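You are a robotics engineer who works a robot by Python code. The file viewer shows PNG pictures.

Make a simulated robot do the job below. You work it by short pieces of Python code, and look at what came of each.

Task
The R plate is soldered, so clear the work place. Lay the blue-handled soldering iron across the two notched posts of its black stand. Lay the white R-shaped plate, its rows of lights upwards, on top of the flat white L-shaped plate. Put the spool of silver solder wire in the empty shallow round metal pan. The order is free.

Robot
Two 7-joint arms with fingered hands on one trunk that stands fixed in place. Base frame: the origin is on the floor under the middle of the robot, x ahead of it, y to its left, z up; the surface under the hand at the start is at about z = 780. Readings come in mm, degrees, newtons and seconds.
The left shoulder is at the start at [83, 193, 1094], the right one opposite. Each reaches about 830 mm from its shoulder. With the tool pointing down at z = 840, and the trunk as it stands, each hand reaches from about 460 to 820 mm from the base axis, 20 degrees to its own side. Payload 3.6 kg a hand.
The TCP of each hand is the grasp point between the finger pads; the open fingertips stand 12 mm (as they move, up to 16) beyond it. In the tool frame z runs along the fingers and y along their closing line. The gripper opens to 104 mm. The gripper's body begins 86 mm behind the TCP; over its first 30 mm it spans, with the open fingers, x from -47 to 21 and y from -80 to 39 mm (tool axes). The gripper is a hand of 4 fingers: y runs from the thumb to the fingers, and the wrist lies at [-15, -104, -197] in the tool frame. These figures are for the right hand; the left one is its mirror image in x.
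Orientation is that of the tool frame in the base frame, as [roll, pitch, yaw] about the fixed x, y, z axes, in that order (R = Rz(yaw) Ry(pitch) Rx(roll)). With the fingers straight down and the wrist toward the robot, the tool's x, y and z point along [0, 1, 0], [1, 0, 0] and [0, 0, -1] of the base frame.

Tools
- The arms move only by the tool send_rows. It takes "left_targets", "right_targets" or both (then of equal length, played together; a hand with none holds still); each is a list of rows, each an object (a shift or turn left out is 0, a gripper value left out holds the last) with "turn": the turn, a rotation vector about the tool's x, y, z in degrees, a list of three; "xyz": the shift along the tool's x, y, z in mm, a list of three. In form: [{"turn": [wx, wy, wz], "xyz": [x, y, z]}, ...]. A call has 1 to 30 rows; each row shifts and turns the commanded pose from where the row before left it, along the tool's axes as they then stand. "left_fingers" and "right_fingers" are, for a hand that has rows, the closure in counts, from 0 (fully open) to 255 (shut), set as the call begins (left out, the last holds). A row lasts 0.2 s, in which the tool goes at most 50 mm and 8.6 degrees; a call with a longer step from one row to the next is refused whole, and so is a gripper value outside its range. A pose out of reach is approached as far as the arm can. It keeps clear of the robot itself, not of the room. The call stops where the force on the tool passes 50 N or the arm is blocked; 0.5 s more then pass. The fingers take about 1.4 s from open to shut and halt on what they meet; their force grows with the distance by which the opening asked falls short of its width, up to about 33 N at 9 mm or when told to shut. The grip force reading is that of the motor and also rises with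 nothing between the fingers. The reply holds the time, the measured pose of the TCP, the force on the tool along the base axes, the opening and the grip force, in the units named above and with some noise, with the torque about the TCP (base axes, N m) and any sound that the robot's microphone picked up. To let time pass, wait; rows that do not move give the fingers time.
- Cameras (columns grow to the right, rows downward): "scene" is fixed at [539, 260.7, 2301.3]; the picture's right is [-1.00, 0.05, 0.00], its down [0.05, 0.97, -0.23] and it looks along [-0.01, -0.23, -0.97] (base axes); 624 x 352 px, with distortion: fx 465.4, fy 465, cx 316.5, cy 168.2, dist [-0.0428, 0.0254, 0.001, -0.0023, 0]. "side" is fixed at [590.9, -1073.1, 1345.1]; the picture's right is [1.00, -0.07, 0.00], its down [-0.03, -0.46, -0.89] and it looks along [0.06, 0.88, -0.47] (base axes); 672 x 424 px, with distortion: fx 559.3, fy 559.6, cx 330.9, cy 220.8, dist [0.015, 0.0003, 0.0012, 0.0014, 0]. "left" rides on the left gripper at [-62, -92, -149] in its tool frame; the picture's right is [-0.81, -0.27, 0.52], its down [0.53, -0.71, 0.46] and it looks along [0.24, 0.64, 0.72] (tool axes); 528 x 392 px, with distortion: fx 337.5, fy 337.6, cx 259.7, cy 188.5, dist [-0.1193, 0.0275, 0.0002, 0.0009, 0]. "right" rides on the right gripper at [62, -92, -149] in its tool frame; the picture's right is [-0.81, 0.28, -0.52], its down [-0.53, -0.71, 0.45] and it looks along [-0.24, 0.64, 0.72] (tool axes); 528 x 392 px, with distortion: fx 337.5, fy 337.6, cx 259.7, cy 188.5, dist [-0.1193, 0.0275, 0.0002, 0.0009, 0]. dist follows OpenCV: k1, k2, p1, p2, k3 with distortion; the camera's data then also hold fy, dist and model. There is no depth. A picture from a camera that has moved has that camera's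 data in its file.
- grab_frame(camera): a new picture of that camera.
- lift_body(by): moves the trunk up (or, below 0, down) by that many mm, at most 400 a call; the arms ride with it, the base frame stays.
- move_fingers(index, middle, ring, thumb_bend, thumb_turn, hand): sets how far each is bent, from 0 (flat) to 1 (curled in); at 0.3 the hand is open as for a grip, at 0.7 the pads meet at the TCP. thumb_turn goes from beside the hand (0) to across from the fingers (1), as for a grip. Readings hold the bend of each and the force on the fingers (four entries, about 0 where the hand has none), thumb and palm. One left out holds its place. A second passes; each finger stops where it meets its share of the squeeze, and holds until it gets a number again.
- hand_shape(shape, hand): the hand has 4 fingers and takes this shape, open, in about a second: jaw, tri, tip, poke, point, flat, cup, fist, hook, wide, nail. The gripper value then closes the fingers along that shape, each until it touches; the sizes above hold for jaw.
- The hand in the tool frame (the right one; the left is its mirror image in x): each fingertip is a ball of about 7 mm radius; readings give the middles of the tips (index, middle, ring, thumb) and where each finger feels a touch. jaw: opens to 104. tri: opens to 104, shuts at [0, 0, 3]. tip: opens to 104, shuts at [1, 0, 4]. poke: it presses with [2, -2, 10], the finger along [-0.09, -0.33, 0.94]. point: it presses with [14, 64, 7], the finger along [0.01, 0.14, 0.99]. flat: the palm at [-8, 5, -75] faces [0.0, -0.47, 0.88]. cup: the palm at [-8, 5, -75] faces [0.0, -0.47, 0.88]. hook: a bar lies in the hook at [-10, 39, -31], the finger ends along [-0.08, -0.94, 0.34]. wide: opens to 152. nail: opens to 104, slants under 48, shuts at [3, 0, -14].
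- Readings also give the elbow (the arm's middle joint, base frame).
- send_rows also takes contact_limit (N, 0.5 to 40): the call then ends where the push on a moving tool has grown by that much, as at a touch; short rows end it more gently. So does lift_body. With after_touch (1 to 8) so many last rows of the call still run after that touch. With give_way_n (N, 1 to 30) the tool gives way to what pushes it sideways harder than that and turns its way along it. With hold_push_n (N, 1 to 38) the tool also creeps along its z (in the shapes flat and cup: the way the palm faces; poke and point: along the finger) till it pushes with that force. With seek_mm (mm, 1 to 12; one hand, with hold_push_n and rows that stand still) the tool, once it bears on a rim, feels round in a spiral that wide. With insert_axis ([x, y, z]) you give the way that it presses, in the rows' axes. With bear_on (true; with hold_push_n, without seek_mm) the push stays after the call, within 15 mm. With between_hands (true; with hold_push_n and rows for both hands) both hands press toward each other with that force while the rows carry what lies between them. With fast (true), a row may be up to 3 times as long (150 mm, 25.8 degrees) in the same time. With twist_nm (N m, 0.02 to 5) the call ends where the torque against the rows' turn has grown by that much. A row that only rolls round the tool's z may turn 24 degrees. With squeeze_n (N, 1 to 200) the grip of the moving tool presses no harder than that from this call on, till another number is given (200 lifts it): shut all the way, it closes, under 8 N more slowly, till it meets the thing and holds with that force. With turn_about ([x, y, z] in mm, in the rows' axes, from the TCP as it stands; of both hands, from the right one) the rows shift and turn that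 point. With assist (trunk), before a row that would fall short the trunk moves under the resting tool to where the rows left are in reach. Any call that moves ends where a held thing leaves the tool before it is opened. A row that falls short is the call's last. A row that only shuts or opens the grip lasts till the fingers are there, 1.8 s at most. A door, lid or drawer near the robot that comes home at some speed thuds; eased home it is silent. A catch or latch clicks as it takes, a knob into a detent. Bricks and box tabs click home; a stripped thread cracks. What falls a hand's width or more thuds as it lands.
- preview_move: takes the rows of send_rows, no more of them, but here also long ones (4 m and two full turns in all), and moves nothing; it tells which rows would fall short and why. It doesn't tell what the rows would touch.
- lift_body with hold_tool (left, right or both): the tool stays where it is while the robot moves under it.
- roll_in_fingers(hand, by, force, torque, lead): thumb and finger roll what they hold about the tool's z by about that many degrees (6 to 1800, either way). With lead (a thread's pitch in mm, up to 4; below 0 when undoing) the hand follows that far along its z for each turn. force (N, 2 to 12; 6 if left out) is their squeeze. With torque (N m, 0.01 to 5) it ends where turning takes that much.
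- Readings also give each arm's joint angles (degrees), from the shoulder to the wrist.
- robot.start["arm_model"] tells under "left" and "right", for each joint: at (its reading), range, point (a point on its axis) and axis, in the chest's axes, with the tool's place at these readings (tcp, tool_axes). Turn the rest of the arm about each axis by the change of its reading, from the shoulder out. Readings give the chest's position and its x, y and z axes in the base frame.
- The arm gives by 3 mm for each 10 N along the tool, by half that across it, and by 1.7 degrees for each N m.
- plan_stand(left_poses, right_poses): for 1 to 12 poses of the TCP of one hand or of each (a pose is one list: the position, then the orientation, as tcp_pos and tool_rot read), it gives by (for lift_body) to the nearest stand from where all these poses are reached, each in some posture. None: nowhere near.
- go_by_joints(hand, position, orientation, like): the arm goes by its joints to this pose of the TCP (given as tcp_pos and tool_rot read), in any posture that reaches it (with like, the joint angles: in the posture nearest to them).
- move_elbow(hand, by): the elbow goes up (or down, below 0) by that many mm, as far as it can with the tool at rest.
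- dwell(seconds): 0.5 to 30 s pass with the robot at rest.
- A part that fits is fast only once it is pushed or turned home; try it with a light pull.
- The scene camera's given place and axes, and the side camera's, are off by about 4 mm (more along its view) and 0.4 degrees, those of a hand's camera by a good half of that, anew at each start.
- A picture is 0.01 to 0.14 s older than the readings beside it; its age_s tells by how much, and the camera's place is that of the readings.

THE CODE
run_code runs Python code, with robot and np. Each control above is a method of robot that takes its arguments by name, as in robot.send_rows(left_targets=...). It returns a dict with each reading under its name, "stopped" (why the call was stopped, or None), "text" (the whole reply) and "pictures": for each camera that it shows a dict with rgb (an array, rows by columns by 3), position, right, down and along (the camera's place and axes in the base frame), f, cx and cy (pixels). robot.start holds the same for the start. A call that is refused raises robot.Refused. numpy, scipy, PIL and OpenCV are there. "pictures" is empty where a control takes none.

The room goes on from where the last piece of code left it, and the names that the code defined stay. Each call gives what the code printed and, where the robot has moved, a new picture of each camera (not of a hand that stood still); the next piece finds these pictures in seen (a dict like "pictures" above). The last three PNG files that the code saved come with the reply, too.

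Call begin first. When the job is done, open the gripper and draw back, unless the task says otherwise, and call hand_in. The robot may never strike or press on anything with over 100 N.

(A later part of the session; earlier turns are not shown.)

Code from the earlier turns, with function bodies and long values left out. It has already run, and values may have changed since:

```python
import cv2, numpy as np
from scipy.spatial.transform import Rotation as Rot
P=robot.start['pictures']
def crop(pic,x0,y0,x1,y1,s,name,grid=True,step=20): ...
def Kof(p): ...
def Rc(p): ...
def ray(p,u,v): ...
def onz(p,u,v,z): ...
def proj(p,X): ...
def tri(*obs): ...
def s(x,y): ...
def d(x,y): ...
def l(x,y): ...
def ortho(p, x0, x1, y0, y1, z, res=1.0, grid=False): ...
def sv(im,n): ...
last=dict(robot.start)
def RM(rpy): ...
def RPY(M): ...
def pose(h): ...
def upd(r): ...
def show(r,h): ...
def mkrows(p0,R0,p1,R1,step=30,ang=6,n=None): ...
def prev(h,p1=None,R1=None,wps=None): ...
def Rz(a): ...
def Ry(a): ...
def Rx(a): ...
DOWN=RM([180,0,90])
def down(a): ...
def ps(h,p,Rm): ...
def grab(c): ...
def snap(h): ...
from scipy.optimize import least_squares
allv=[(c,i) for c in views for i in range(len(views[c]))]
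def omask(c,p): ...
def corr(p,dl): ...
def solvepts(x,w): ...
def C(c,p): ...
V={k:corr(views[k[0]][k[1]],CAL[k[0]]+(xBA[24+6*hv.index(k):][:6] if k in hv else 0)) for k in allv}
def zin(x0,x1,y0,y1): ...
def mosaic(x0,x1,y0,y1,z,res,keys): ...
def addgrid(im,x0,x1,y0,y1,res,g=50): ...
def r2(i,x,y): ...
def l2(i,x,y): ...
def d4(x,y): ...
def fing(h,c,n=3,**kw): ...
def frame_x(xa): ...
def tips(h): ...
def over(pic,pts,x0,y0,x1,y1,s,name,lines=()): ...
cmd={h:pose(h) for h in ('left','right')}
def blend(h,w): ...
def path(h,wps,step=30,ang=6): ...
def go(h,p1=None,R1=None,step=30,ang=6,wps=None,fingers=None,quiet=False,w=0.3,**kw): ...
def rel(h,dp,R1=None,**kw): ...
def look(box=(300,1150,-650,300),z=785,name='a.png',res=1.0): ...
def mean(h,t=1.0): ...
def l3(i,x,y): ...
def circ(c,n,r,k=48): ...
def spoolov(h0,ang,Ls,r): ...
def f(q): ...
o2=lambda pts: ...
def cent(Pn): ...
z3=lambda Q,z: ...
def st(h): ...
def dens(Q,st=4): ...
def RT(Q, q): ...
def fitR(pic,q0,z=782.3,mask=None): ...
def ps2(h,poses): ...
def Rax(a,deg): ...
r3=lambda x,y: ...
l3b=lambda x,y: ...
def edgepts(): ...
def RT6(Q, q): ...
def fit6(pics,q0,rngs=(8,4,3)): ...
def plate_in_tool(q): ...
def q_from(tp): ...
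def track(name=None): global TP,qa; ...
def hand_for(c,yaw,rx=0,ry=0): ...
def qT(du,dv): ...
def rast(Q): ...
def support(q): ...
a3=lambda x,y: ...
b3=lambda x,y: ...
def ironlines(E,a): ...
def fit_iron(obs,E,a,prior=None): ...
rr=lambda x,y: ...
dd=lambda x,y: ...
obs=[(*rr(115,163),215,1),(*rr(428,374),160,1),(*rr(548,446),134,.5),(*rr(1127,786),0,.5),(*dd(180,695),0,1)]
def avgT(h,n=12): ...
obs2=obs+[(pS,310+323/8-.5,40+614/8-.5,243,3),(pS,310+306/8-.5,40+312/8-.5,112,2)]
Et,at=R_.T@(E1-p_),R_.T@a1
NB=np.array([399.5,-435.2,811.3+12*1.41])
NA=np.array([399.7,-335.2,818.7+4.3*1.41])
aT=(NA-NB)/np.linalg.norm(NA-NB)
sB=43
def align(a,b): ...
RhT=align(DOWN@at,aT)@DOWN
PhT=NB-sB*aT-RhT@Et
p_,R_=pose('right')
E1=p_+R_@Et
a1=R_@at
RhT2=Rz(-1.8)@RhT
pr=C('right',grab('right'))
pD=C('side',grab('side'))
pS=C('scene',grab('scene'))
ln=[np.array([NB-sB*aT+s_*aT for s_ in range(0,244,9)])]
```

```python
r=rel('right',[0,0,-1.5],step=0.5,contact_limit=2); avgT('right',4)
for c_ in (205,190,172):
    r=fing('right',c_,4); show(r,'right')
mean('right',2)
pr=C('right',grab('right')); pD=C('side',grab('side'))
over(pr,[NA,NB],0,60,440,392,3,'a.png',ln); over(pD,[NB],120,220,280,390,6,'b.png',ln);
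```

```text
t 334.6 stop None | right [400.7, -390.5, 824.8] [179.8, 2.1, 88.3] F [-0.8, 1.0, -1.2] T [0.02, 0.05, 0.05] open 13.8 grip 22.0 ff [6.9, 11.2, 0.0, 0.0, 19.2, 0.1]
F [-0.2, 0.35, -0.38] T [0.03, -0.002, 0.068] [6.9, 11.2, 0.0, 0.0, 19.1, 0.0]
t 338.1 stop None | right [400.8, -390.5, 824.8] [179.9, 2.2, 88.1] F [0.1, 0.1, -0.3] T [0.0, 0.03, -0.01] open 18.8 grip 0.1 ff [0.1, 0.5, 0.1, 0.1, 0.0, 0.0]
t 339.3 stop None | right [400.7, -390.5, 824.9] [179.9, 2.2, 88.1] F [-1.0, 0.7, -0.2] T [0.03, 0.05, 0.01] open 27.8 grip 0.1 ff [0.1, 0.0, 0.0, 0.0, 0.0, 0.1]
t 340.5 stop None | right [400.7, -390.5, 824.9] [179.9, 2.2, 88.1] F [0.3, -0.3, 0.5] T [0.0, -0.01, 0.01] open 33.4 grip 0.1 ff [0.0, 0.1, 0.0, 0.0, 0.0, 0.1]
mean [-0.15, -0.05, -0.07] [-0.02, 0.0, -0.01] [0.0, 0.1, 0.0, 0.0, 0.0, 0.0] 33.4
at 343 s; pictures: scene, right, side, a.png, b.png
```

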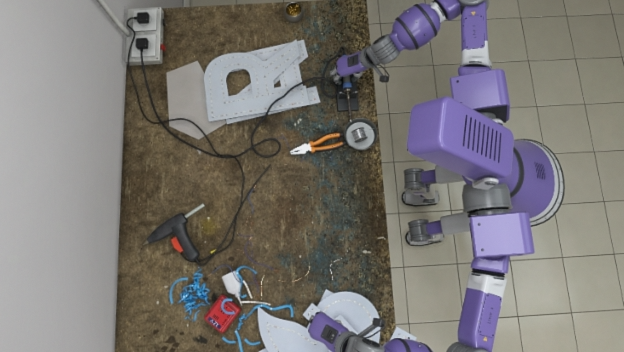

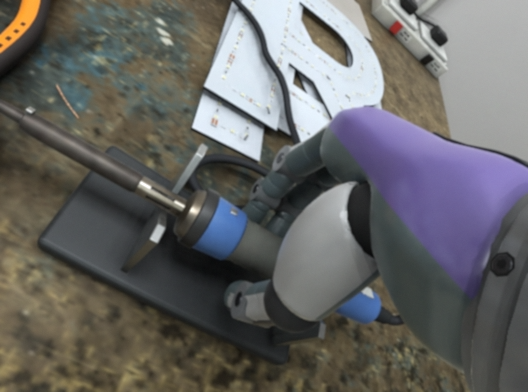

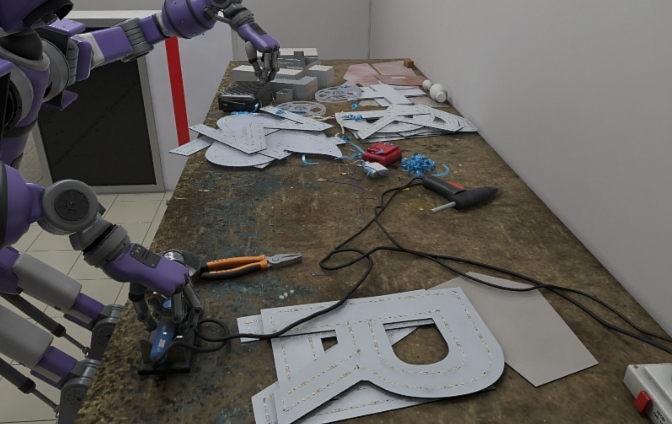

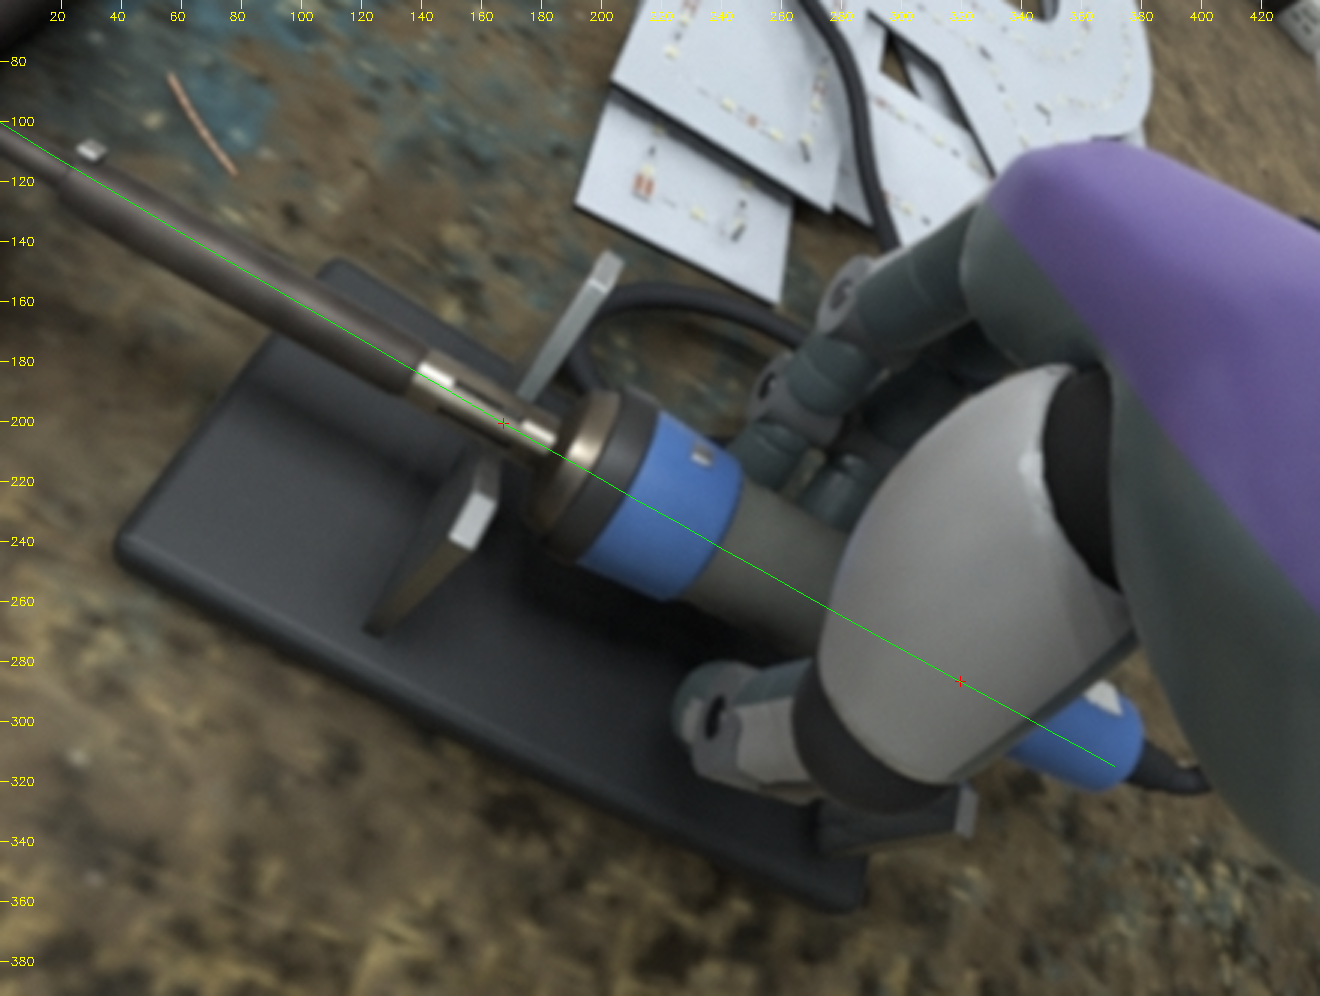

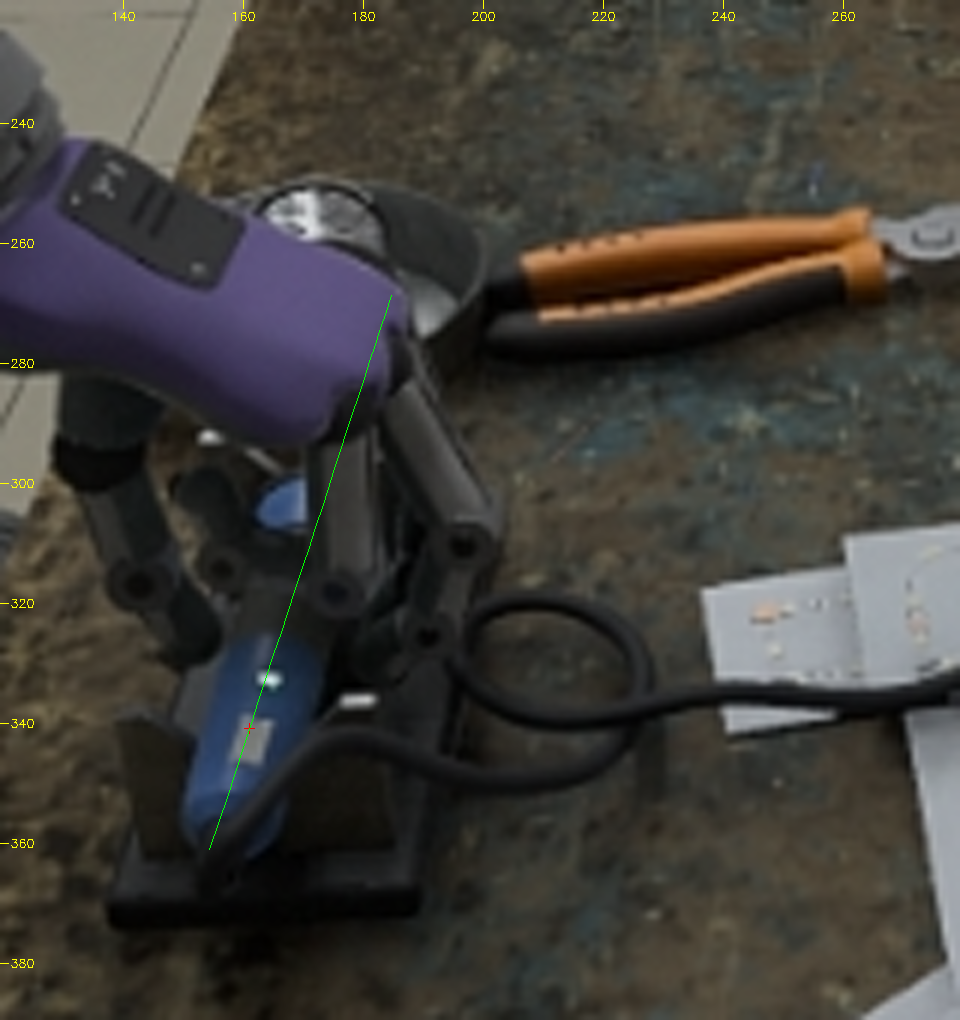

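```python
cmd['right']=pose('right')
r=rel('right',[0,0,28],step=3,contact_limit=2)
r=rel('right',[0,0,70],step=12)
go('right',[400,-470,935],down(0),step=15,ang=3); pr=C('right',snap('right'))
pD=C('side',grab('side'))
over(pr,[NA,NB],0,60,440,392,3,'a.png',ln); look(name='c.png');
```

```text
t 345.0 stop None | right [400.3, -389.6, 852.0] [179.9, 2.1, 88.1] F [-0.4, 0.3, 0.8] T [-0.01, 0.0, 0.02] open 33.4 grip 0.0 ff [0.1, 0.0, 0.0, 0.0, 0.1, 0.0]
t 346.6 stop None | right [400.1, -389.5, 924.3] [179.8, 2.2, 88.1] F [-1.5, -0.1, 0.2] T [0.0, -0.01, 0.01] open 33.4 grip 0.1 ff [0.0, 0.0, 0.0, 0.1, 0.0, 0.0]
t 348.2 stop None | right [398.8, -469.3, 936.1] [179.9, 0.1, 89.9] F [0.3, -1.3, -0.7] T [0.06, 0.01, -0.03] open 33.4 grip 0.0 ff [0.1, 0.0, 0.0, 0.1, 0.0, 0.0]
at 349 s; pictures: scene, right, side, a.png, c.png
```

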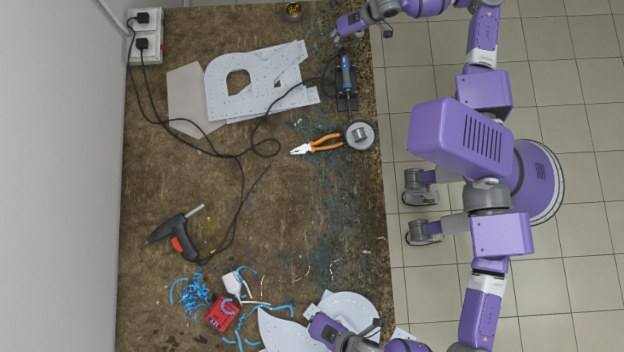

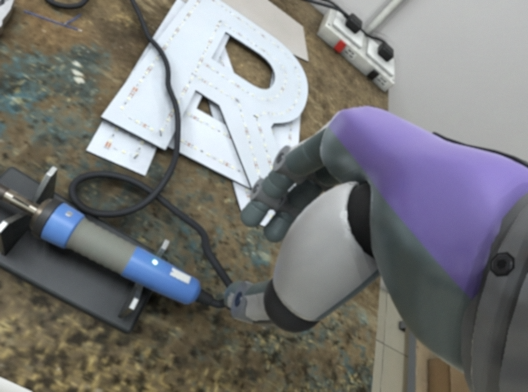

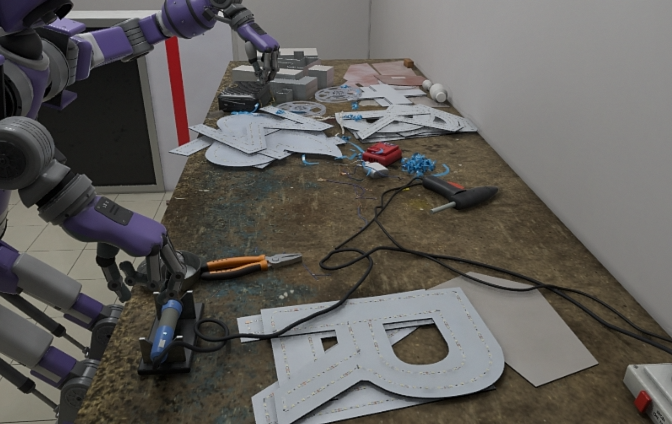

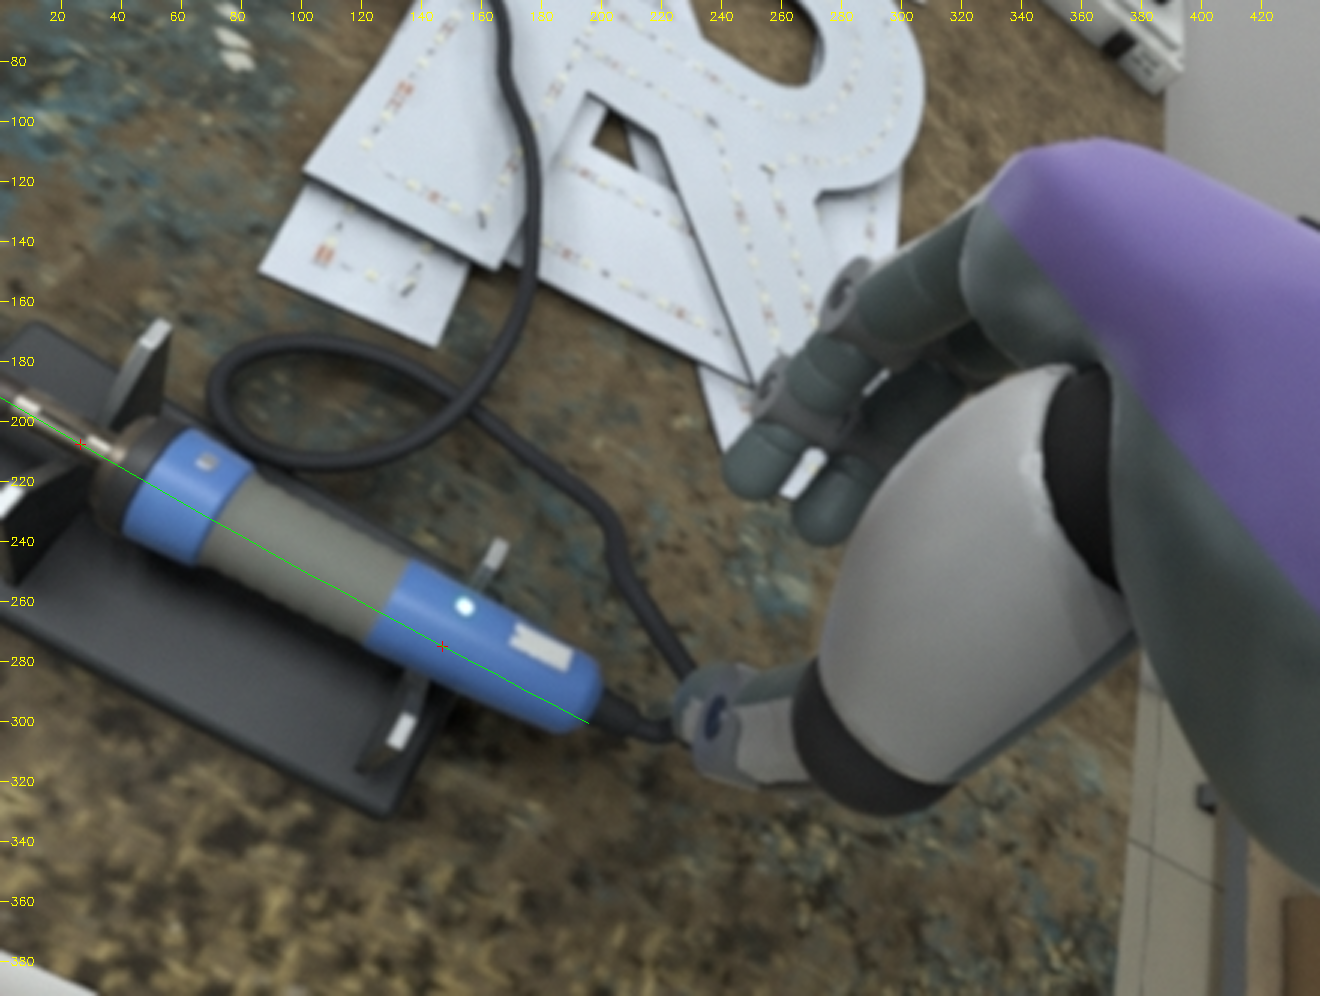

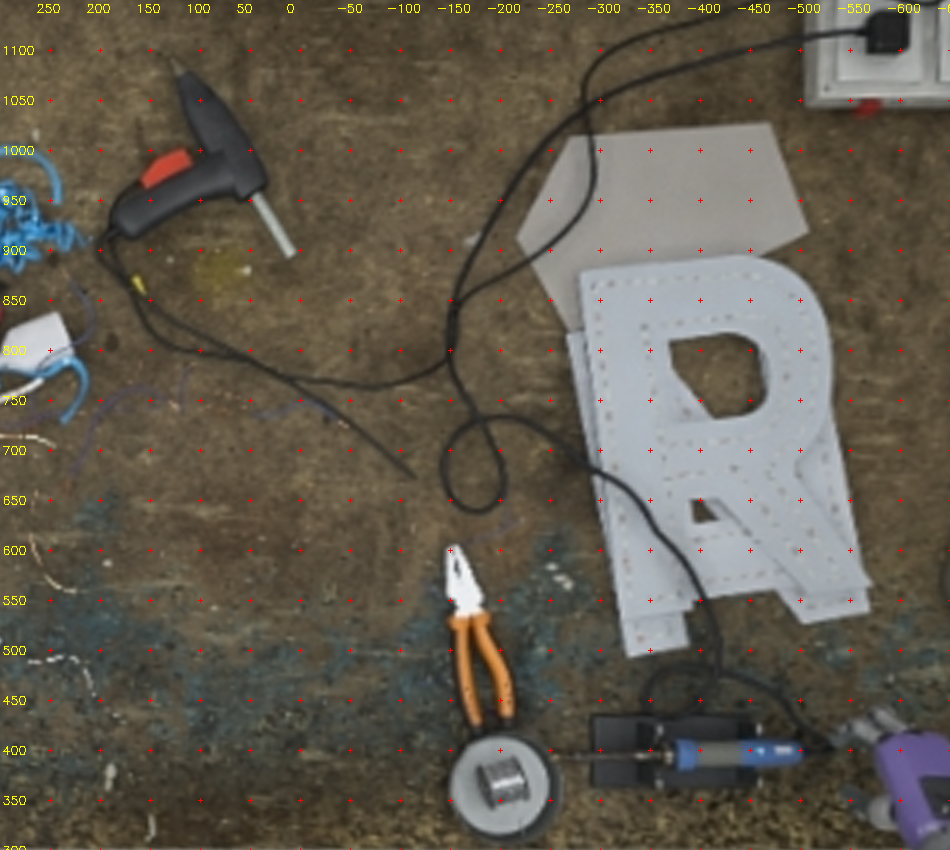

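```python
prI=pr
go('right',wps=[([500,-400,960],down(0)),([700,-220,930],down(15))],step=25,ang=4); pA=C('right',snap('right'))
go('right',[730,-130,900],down(25),step=25,ang=4); pB=C('right',snap('right'))
crop(pA,0,0,400,392,3,'a.png'); crop(pB,0,0,400,392,3,'b.png')
box=(620,1180,-450,300)
sv(np.vstack([ortho(C('scene',P['scene']),*box,782,1,True),ortho(V['scene',0],*box,782,1,True)]),'c.png')
```

```text
t 352.4 stop None | right [701.4, -219.2, 928.9] [-179.8, 0.0, 105.0] F [-0.1, -1.1, 0.4] T [-0.01, -0.01, 0.02] open 33.5 grip 0.0 ff [0.0, 0.0, 0.1, 0.0, 0.0, 0.0]
t 354.1 stop None | right [730.5, -128.3, 898.9] [-179.9, -0.1, 114.8] F [0.4, -0.8, 0.4] T [0.0, 0.01, 0.02] open 33.5 grip 0.1 ff [0.1, 0.0, 0.0, 0.1, 0.0, 0.0]
at 355 s; pictures: scene, right, side, a.png, b.png, c.png
```

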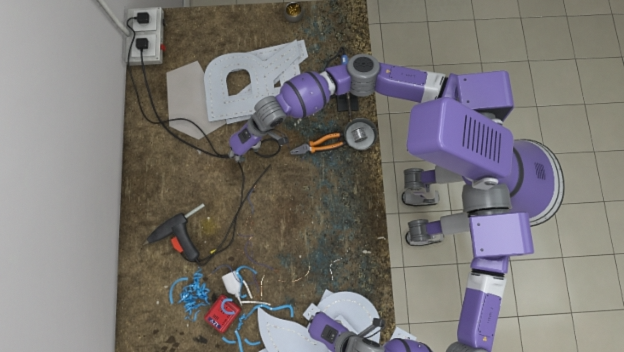

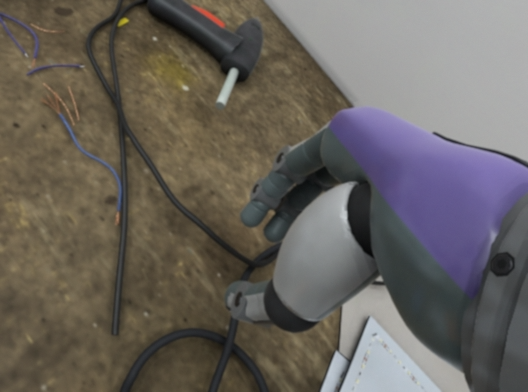

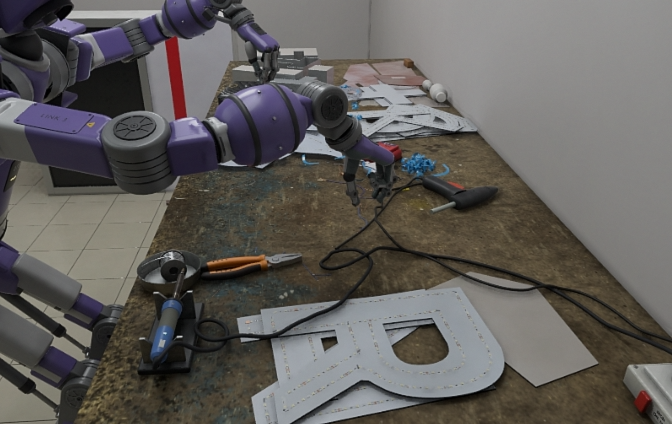

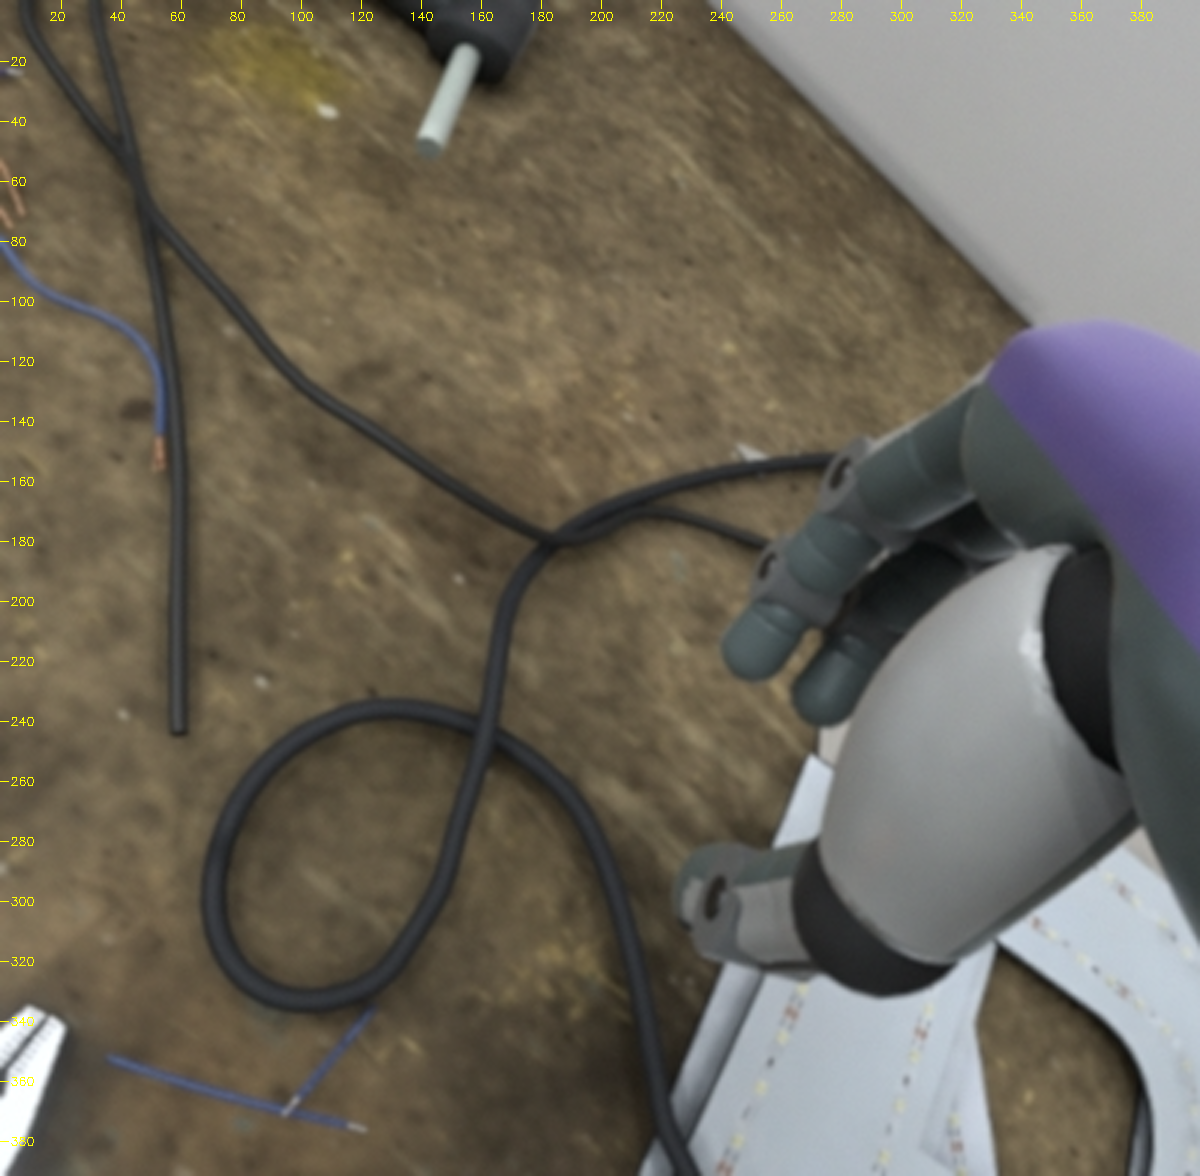

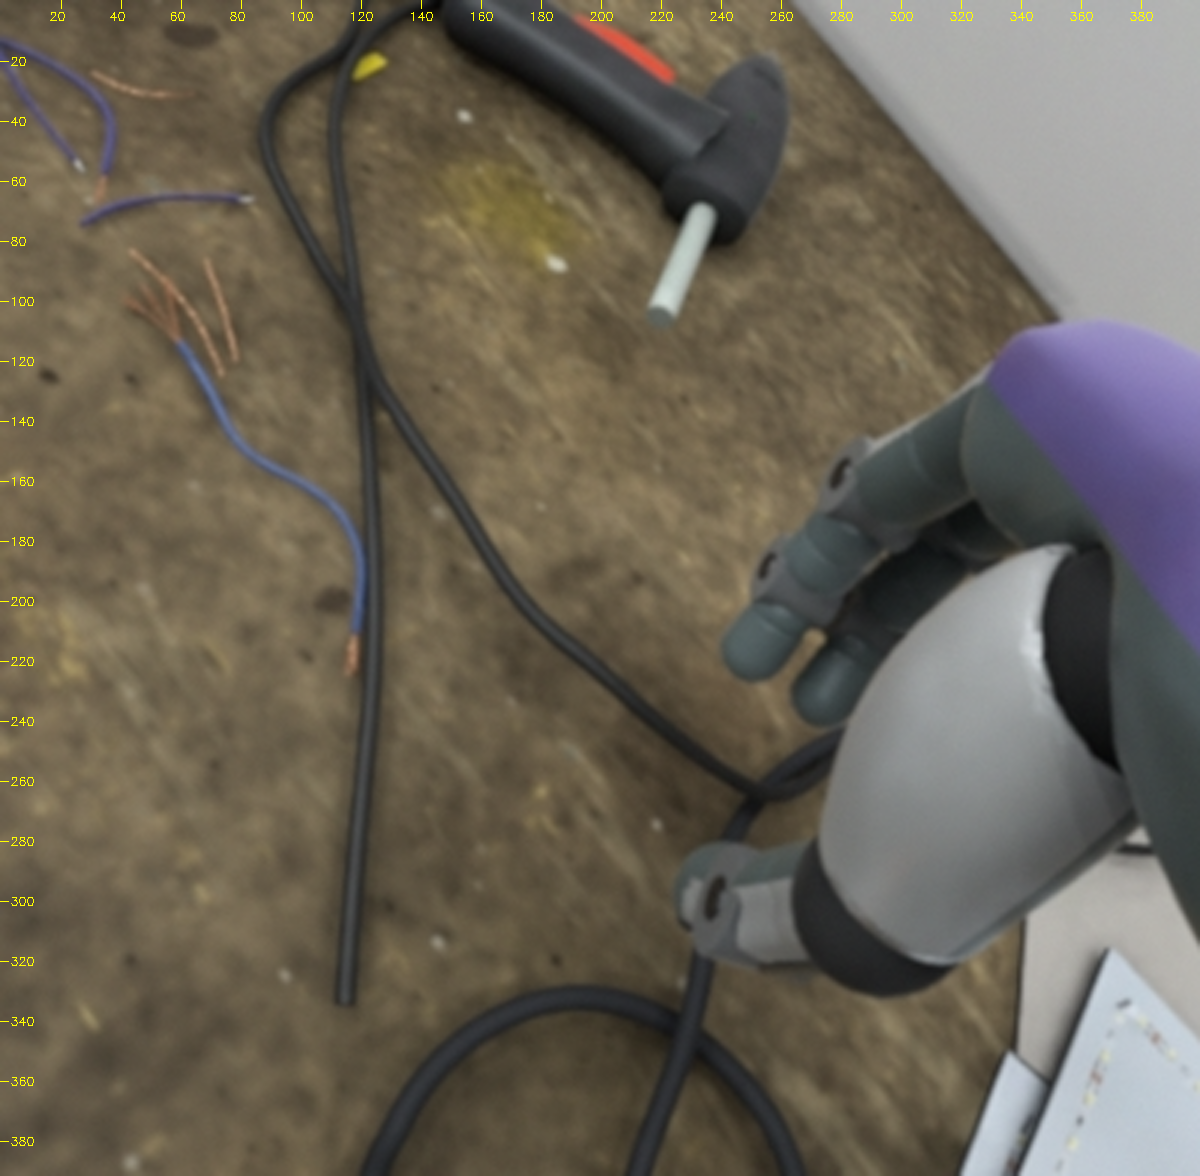

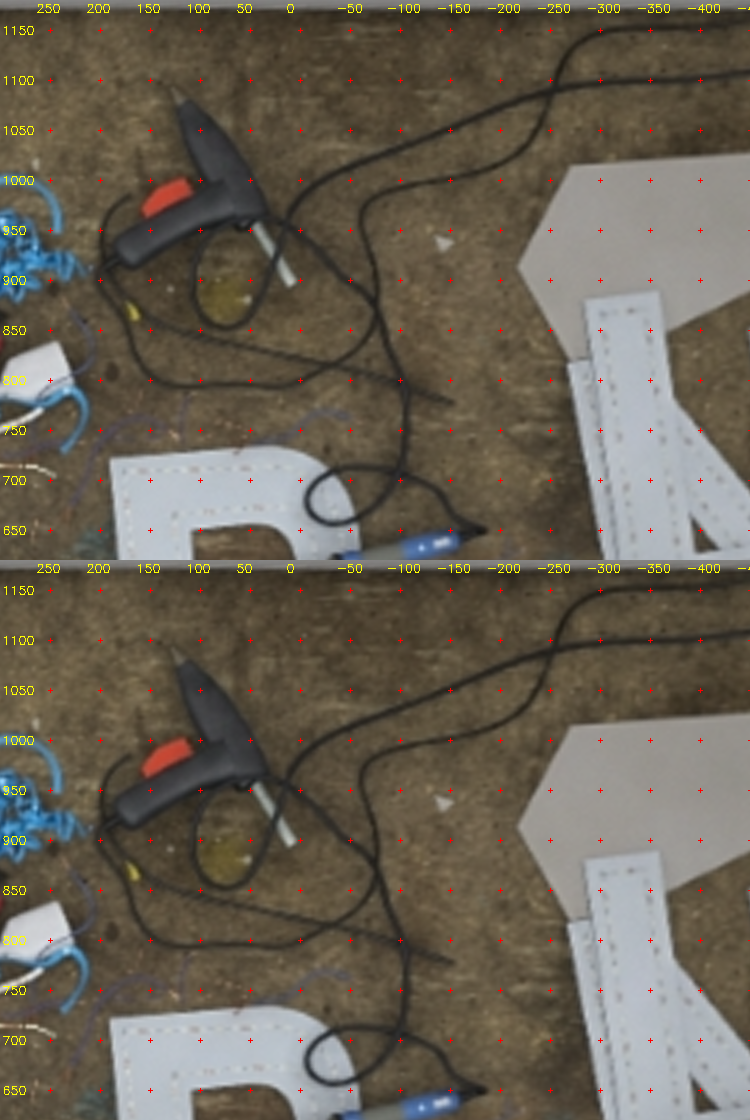

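```python
b3=lambda x,y:(pB,x/3-.5,y/3-.5)
print('wire',[onz(*b3(*a),781.5) for a in ((345,1003),(362,850),(373,650),(368,450))])
print('gun cord',[onz(*b3(*a),784) for a in ((400,410),(530,610),(650,715),(760,793))])
print('iron cord',[onz(*b3(*a),783) for a in ((375,1170),(450,1040),(580,995),(740,830))])
r=upd(robot.hand_shape(shape='point',hand='right')); print(r['right_fingertips'])
Rw=Rz(-10)@Ry(-12)@DOWN; off=np.array([14,64,7.])
tp=lambda x,y,z:np.array([x,y,z])-Rw@off
prev('right',wps=[(tp(685,-60,850),Rw),(tp(685,-60,781),Rw),(tp(785,-78,781),Rw)])
print(np.array(r['right_fingertips'])@Rw.T+tp(685,-60,781))
```

```text
wire [array([ 672. , -115.7,  781.5]), array([696.9, -88.3, 781.5]), array([731.2, -44.8, 781.5]), array([767.2,  10.3, 781.5])]
gun cord [array([783.2,  17.5, 784. ]), array([777.3, -58.6, 784. ]), array([ 788.3, -105.8,  784. ]), array([ 802.6, -146.4,  784. ])]
iron cord [array([ 654.8, -149.5,  783. ]), array([ 685.5, -138.8,  783. ]), array([ 718.2, -152.8,  783. ]), array([ 789. , -150.6,  783. ])]
[[14.0, 64.7, -1.0], [-10.0, -8.7, -55.2], [-25.6, -11.4, -56.6], [18.0, 34.4, -28.0]]
every row is in reach
right fingertips at the last pose, as now bent (base frame): [[784.0, -78.0, 788.0], [698.0, -87.0, 826.0], [692.0, -102.0, 829.0], [749.0, -68.0, 808.0]]
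[[684.  -59.8 789. ]
 [598.1 -69.  826.7]
 [592.5 -83.9 827.5]
 [650.  -49.8 809.1]]
at 356 s; pictures: scene, right, side
```

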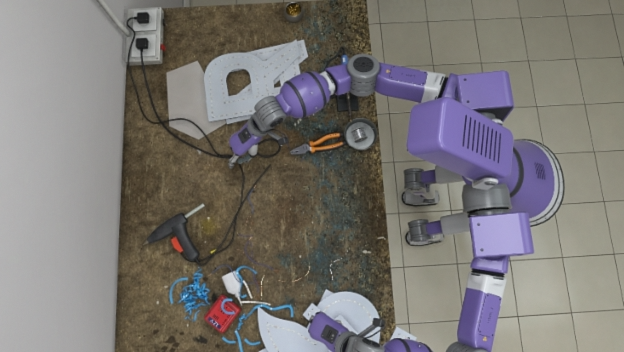

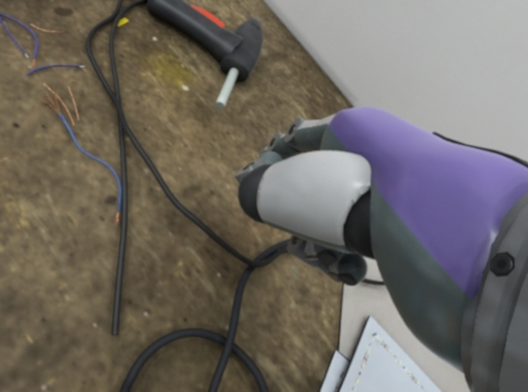

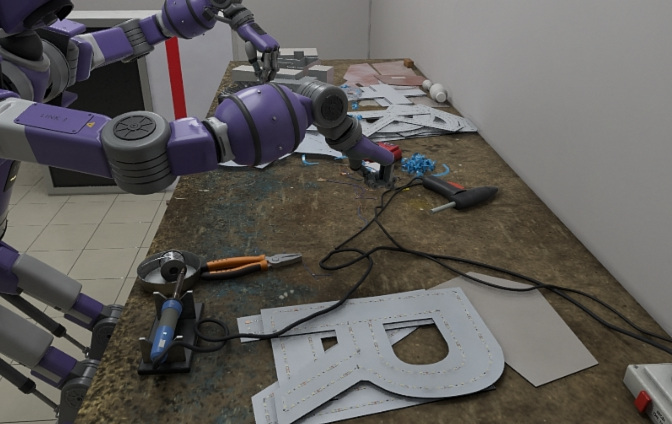

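```python
cmd['right']=pose('right'); print(last['right_elbow'])
go('right',tp(690,-60,840),Rw,step=15,ang=4); print(last['right_elbow'])
go('right',tp(690,-60,790),Rw,step=10); print(last['right_elbow'])
r=go('right',tp(690,-60,774),Rw,step=1,contact_limit=2); print(r.get('right_touch'))
rel('right',[0,0,1.2],step=1.2); print(tips('right')[0])
r=rel('right',[45,-17,0],step=4,contact_limit=5); print(tips('right')[0],last['right_elbow'])
crop(grab('side'),260,160,480,320,4,'b.png'); crop(grab('right'),0,0,528,392,2,'a.png');
```

```text
[377.2, -298.1, 1060.2]
t 358.6 stop None | right [623.0, -65.5, 835.0] [168.2, -0.1, 79.9] F [0.7, -0.5, 0.1] T [-0.02, 0.01, 0.03] open 0.0 grip 0.1 ff [0.2, 0.0, 0.0, 0.0, 0.0, 0.1]
[352.8, -317.5, 996.7]
t 360.2 stop None | right [623.6, -63.1, 784.0] [168.3, 0.0, 80.0] F [0.1, -0.2, -0.4] T [0.0, 0.01, 0.01] open 0.0 grip 0.0 ff [0.1, 0.0, 0.1, 0.1, 0.0, 0.1]
[346.0, -309.1, 975.9]
t 363.9 stop stopped in row 16 (right hand): the force on the tool changed by as much as was asked; the commanded pose now lies on the row's line, as far along as the tool got | right [623.8, -63.4, 772.5] [168.1, 0.0, 80.2] F [1.1, 0.0, -0.2] T [0.01, -0.07, 0.03] open 95.9 grip 0.0 ff [0.9, 0.0, 0.0, 0.1, 0.1, 0.0]
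[[13.4, 61.9, 5.0], None, None, None]
t 364.5 stop None | right [624.9, -64.2, 772.4] [168.1, 0.0, 80.2] F [0.5, 0.4, 1.5] T [0.01, -0.06, -0.01] open 95.9 grip 0.1 ff [1.2, 0.0, 0.1, 0.0, 0.1, 0.1]
[686.4 -61.2 784.9]
t 367.6 stop None | right [668.9, -80.3, 773.7] [168.0, 0.0, 80.2] F [-1.1, 0.5, 1.9] T [-0.04, -0.07, 0.04] open 95.9 grip 0.0 ff [0.0, 0.0, 0.0, 0.0, 0.0, 0.0]
[731.9 -78.2 786.9] [354.9, -300.3, 977.5]
at 368 s; pictures: scene, right, side, b.png, a.png
```

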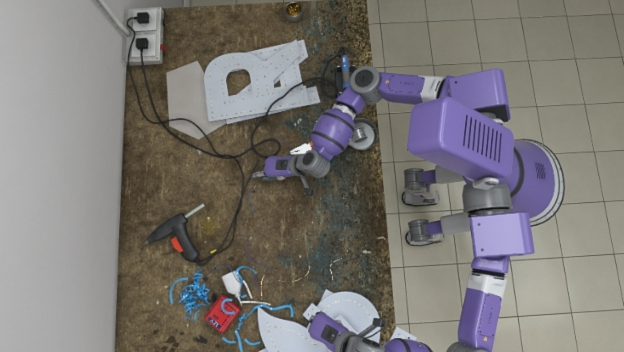

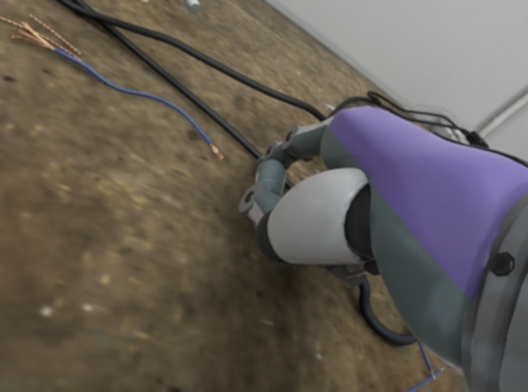

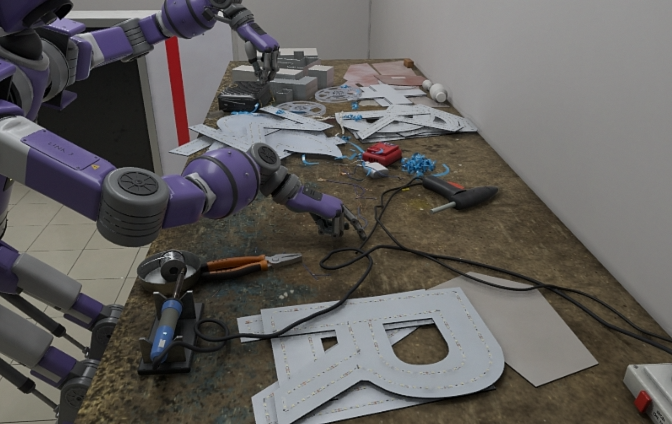

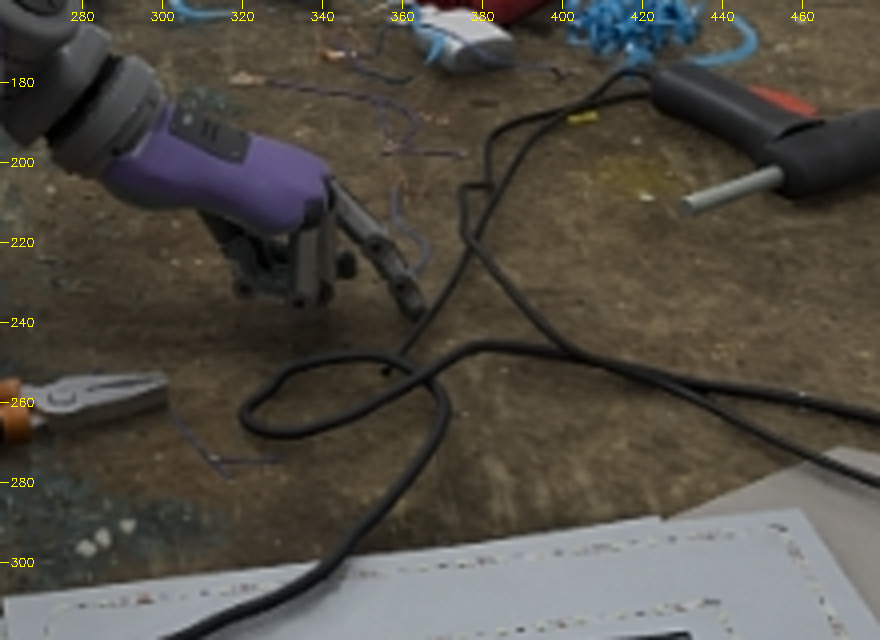

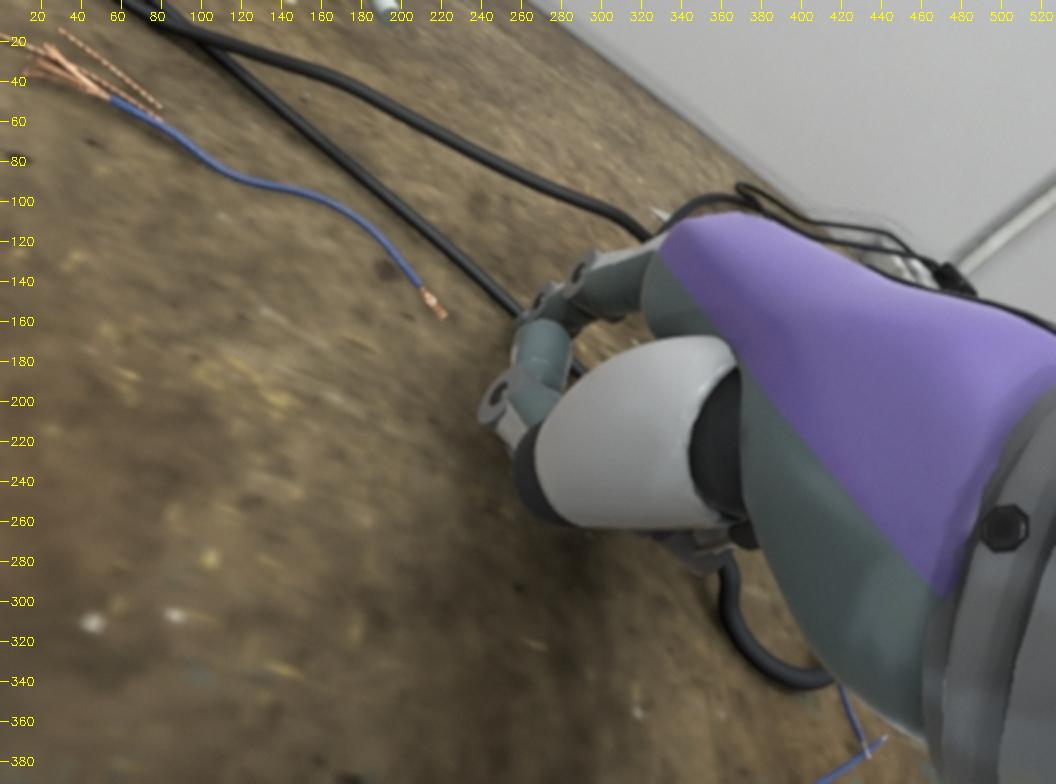

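```python
r=rel('right',[30,-6,-0.3],step=4,contact_limit=5); print(tips('right')[0])
r=rel('right',[24,-3,0],step=4,contact_limit=5); print(tips('right')[0],last['right_elbow'])
rel('right',[-10,0,10],step=5); rel('right',[-40,0,110],step=20)
go('right',[560,-330,1000],down(0),step=25,ang=4)
pS=C('scene',grab('scene')); sv(np.vstack([ortho(C('scene',P['scene']),*box,782,1,True),ortho(pS,*box,782,1,True)]),'c.png')
```

```text
t 369.6 stop None | right [698.2, -86.1, 774.6] [168.0, -0.1, 80.1] F [-2.1, 0.2, 3.5] T [0.03, -0.16, 0.02] open 95.9 grip 0.1 ff [0.0, 0.0, 0.0, 0.0, 0.0, 0.0]
[760.1 -84.1 787.8]
t 371.6 stop None | right [722.5, -90.0, 773.4] [168.2, 0.0, 80.2] F [-1.0, -0.4, 0.5] T [0.05, -0.07, -0.01] open 95.9 grip 0.1 ff [0.1, 0.0, 0.0, 0.1, 0.0, 0.1]
[785.3 -86.3 786.5] [366.9, -268.4, 986.1]
t 372.5 stop None | right [712.4, -90.1, 783.5] [168.2, 0.0, 80.1] F [-0.9, 0.2, -1.3] T [0.02, 0.03, 0.0] open 95.9 grip 0.0 ff [0.1, 0.0, 0.1, 0.0, 0.0, 0.0]
t 374.1 stop None | right [671.1, -90.9, 894.8] [168.2, 0.0, 80.2] F [-0.2, -0.4, 0.1] T [0.02, 0.0, -0.01] open 95.9 grip 0.1 ff [0.0, 0.0, 0.0, 0.0, 0.0, 0.1]
t 376.9 stop None | right [561.8, -330.8, 1000.1] [179.9, -0.2, 90.1] F [-0.4, -0.2, -0.8] T [-0.01, 0.0, 0.01] open 95.9 grip 0.0 ff [0.1, 0.0, 0.0, 0.0, 0.0, 0.0]
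at 377 s; pictures: scene, right, side, c.png
```

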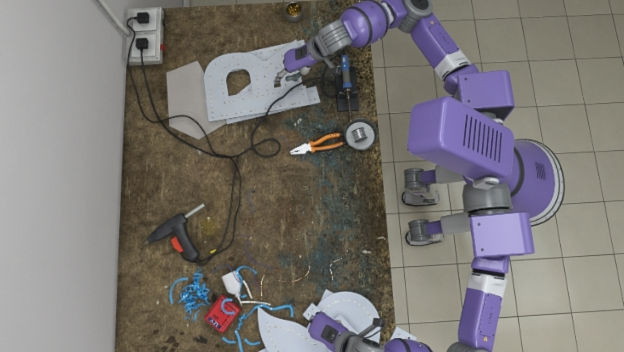

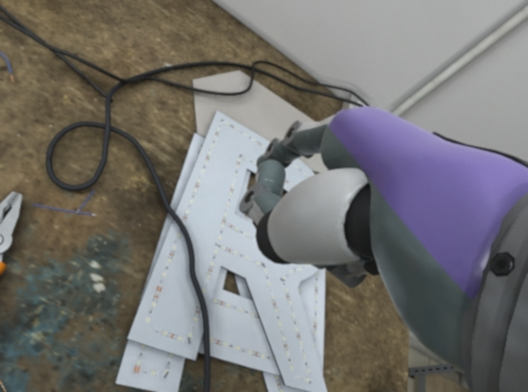

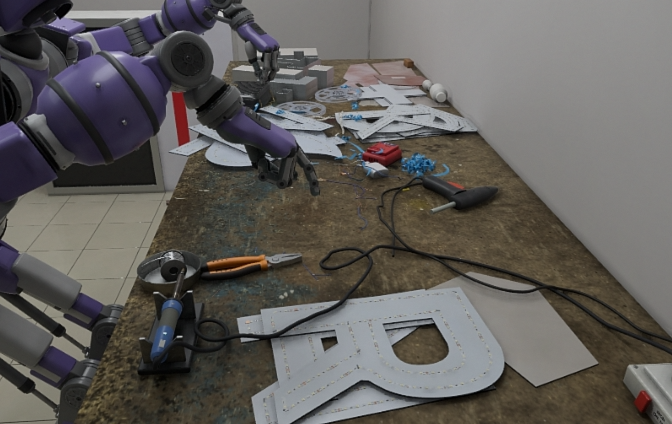

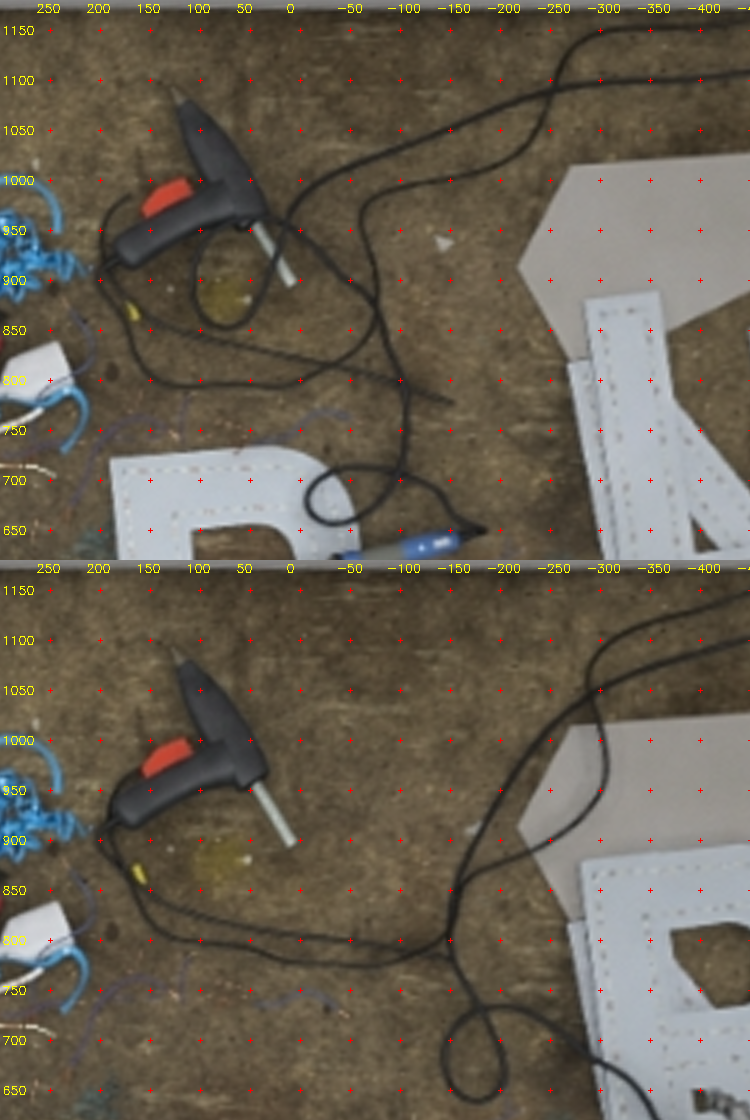

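```python
upd(robot.hand_shape(shape='jaw',hand='right')); fing('right',0,1,squeeze_n=200)
upd(robot.hand_shape(shape='jaw',hand='left')); fing('left',0,1,squeeze_n=200)
cmd['right']=pose('right'); cmd['left']=pose('left')
nk=[]
def sn(h):
    p=C(h,snap(h)); k=(h,100+len(nk)); V[k]=p; nk.append(k); return p
sn('right')
go('right',[720,-200,920],down(10),step=25,ang=4); sn('right')
go('right',[640,-120,920],down(10),step=25,ang=4); sn('right')
go('right',[640,-440,930],down(0),step=25,ang=4); pR1=sn('right')
go('right',[400,-430,940],down(0),step=25,ang=4); pR2=sn('right')
go('left',[560,330,930],down(-15),step=25,ang=4); sn('left')
go('left',[480,280,930],down(-30),step=25,ang=4); sn('left')
go('left',[480,330,1030],down(0),step=25,ang=4); sn('left')
V[('scene',100)]=C('scene',grab('scene')); nk.append(('scene',100))
bx=(380,1000,-290,350)
sv(addgrid(mosaic(*bx,781,0.6,allv),*bx,0.6),'a.png'); sv(addgrid(mosaic(*bx,781,0.6,nk),*bx,0.6),'b.png')
crop(pR2,0,60,440,392,3,'c.png');
```

```text
t 382.3 stop None | right [719.9, -197.8, 919.9] [-179.7, 0.0, 100.1] F [-0.4, 0.4, -0.5] T [-0.01, -0.01, 0.0] open 99.2 grip 0.0 ff [0.1, 0.0, 0.1, 0.1, 0.0, 0.0]
t 384.2 stop None | right [638.7, -120.1, 919.0] [179.7, 0.0, 99.9] F [0.6, 0.2, -0.6] T [-0.05, 0.01, 0.0] open 99.2 grip 0.1 ff [0.0, 0.1, 0.0, 0.0, 0.0, 0.0]
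t 387.6 stop None | right [637.4, -441.4, 928.1] [180.0, 0.1, 90.2] F [-0.2, -0.5, 0.3] T [0.05, 0.0, -0.01] open 99.2 grip 0.1 ff [0.0, 0.0, 0.0, 0.1, 0.0, 0.0]
t 390.6 stop None | right [400.2, -430.0, 939.7] [179.7, 0.2, 90.0] F [-0.5, 0.5, -0.2] T [-0.01, -0.02, -0.01] open 99.2 grip 0.1 ff [0.0, 0.0, 0.0, 0.0, 0.0, 0.0]
t 392.4 stop None | left [558.4, 328.9, 928.3] [-179.8, 0.1, 75.1] F [-0.4, 0.8, 0.1] T [-0.03, 0.02, -0.01] open 98.7 grip 0.1 ff [0.0, 0.0, 0.1, 0.0, 0.0, 0.1]
t 394.2 stop None | left [479.6, 281.2, 929.8] [179.8, 0.0, 59.9] F [0.2, 0.0, 0.8] T [0.02, 0.01, -0.03] open 98.7 grip 0.1 ff [0.1, 0.0, 0.0, 0.1, 0.0, 0.0]
t 396.6 stop None | left [480.6, 332.2, 1030.2] [179.9, 0.2, 90.1] F [-0.5, -0.9, -0.2] T [-0.04, 0.01, -0.02] open 98.7 grip 0.1 ff [0.0, 0.1, 0.0, 0.1, 0.0, 0.1]
at 397 s; pictures: scene, right, left, side, a.png, b.png, c.png
```

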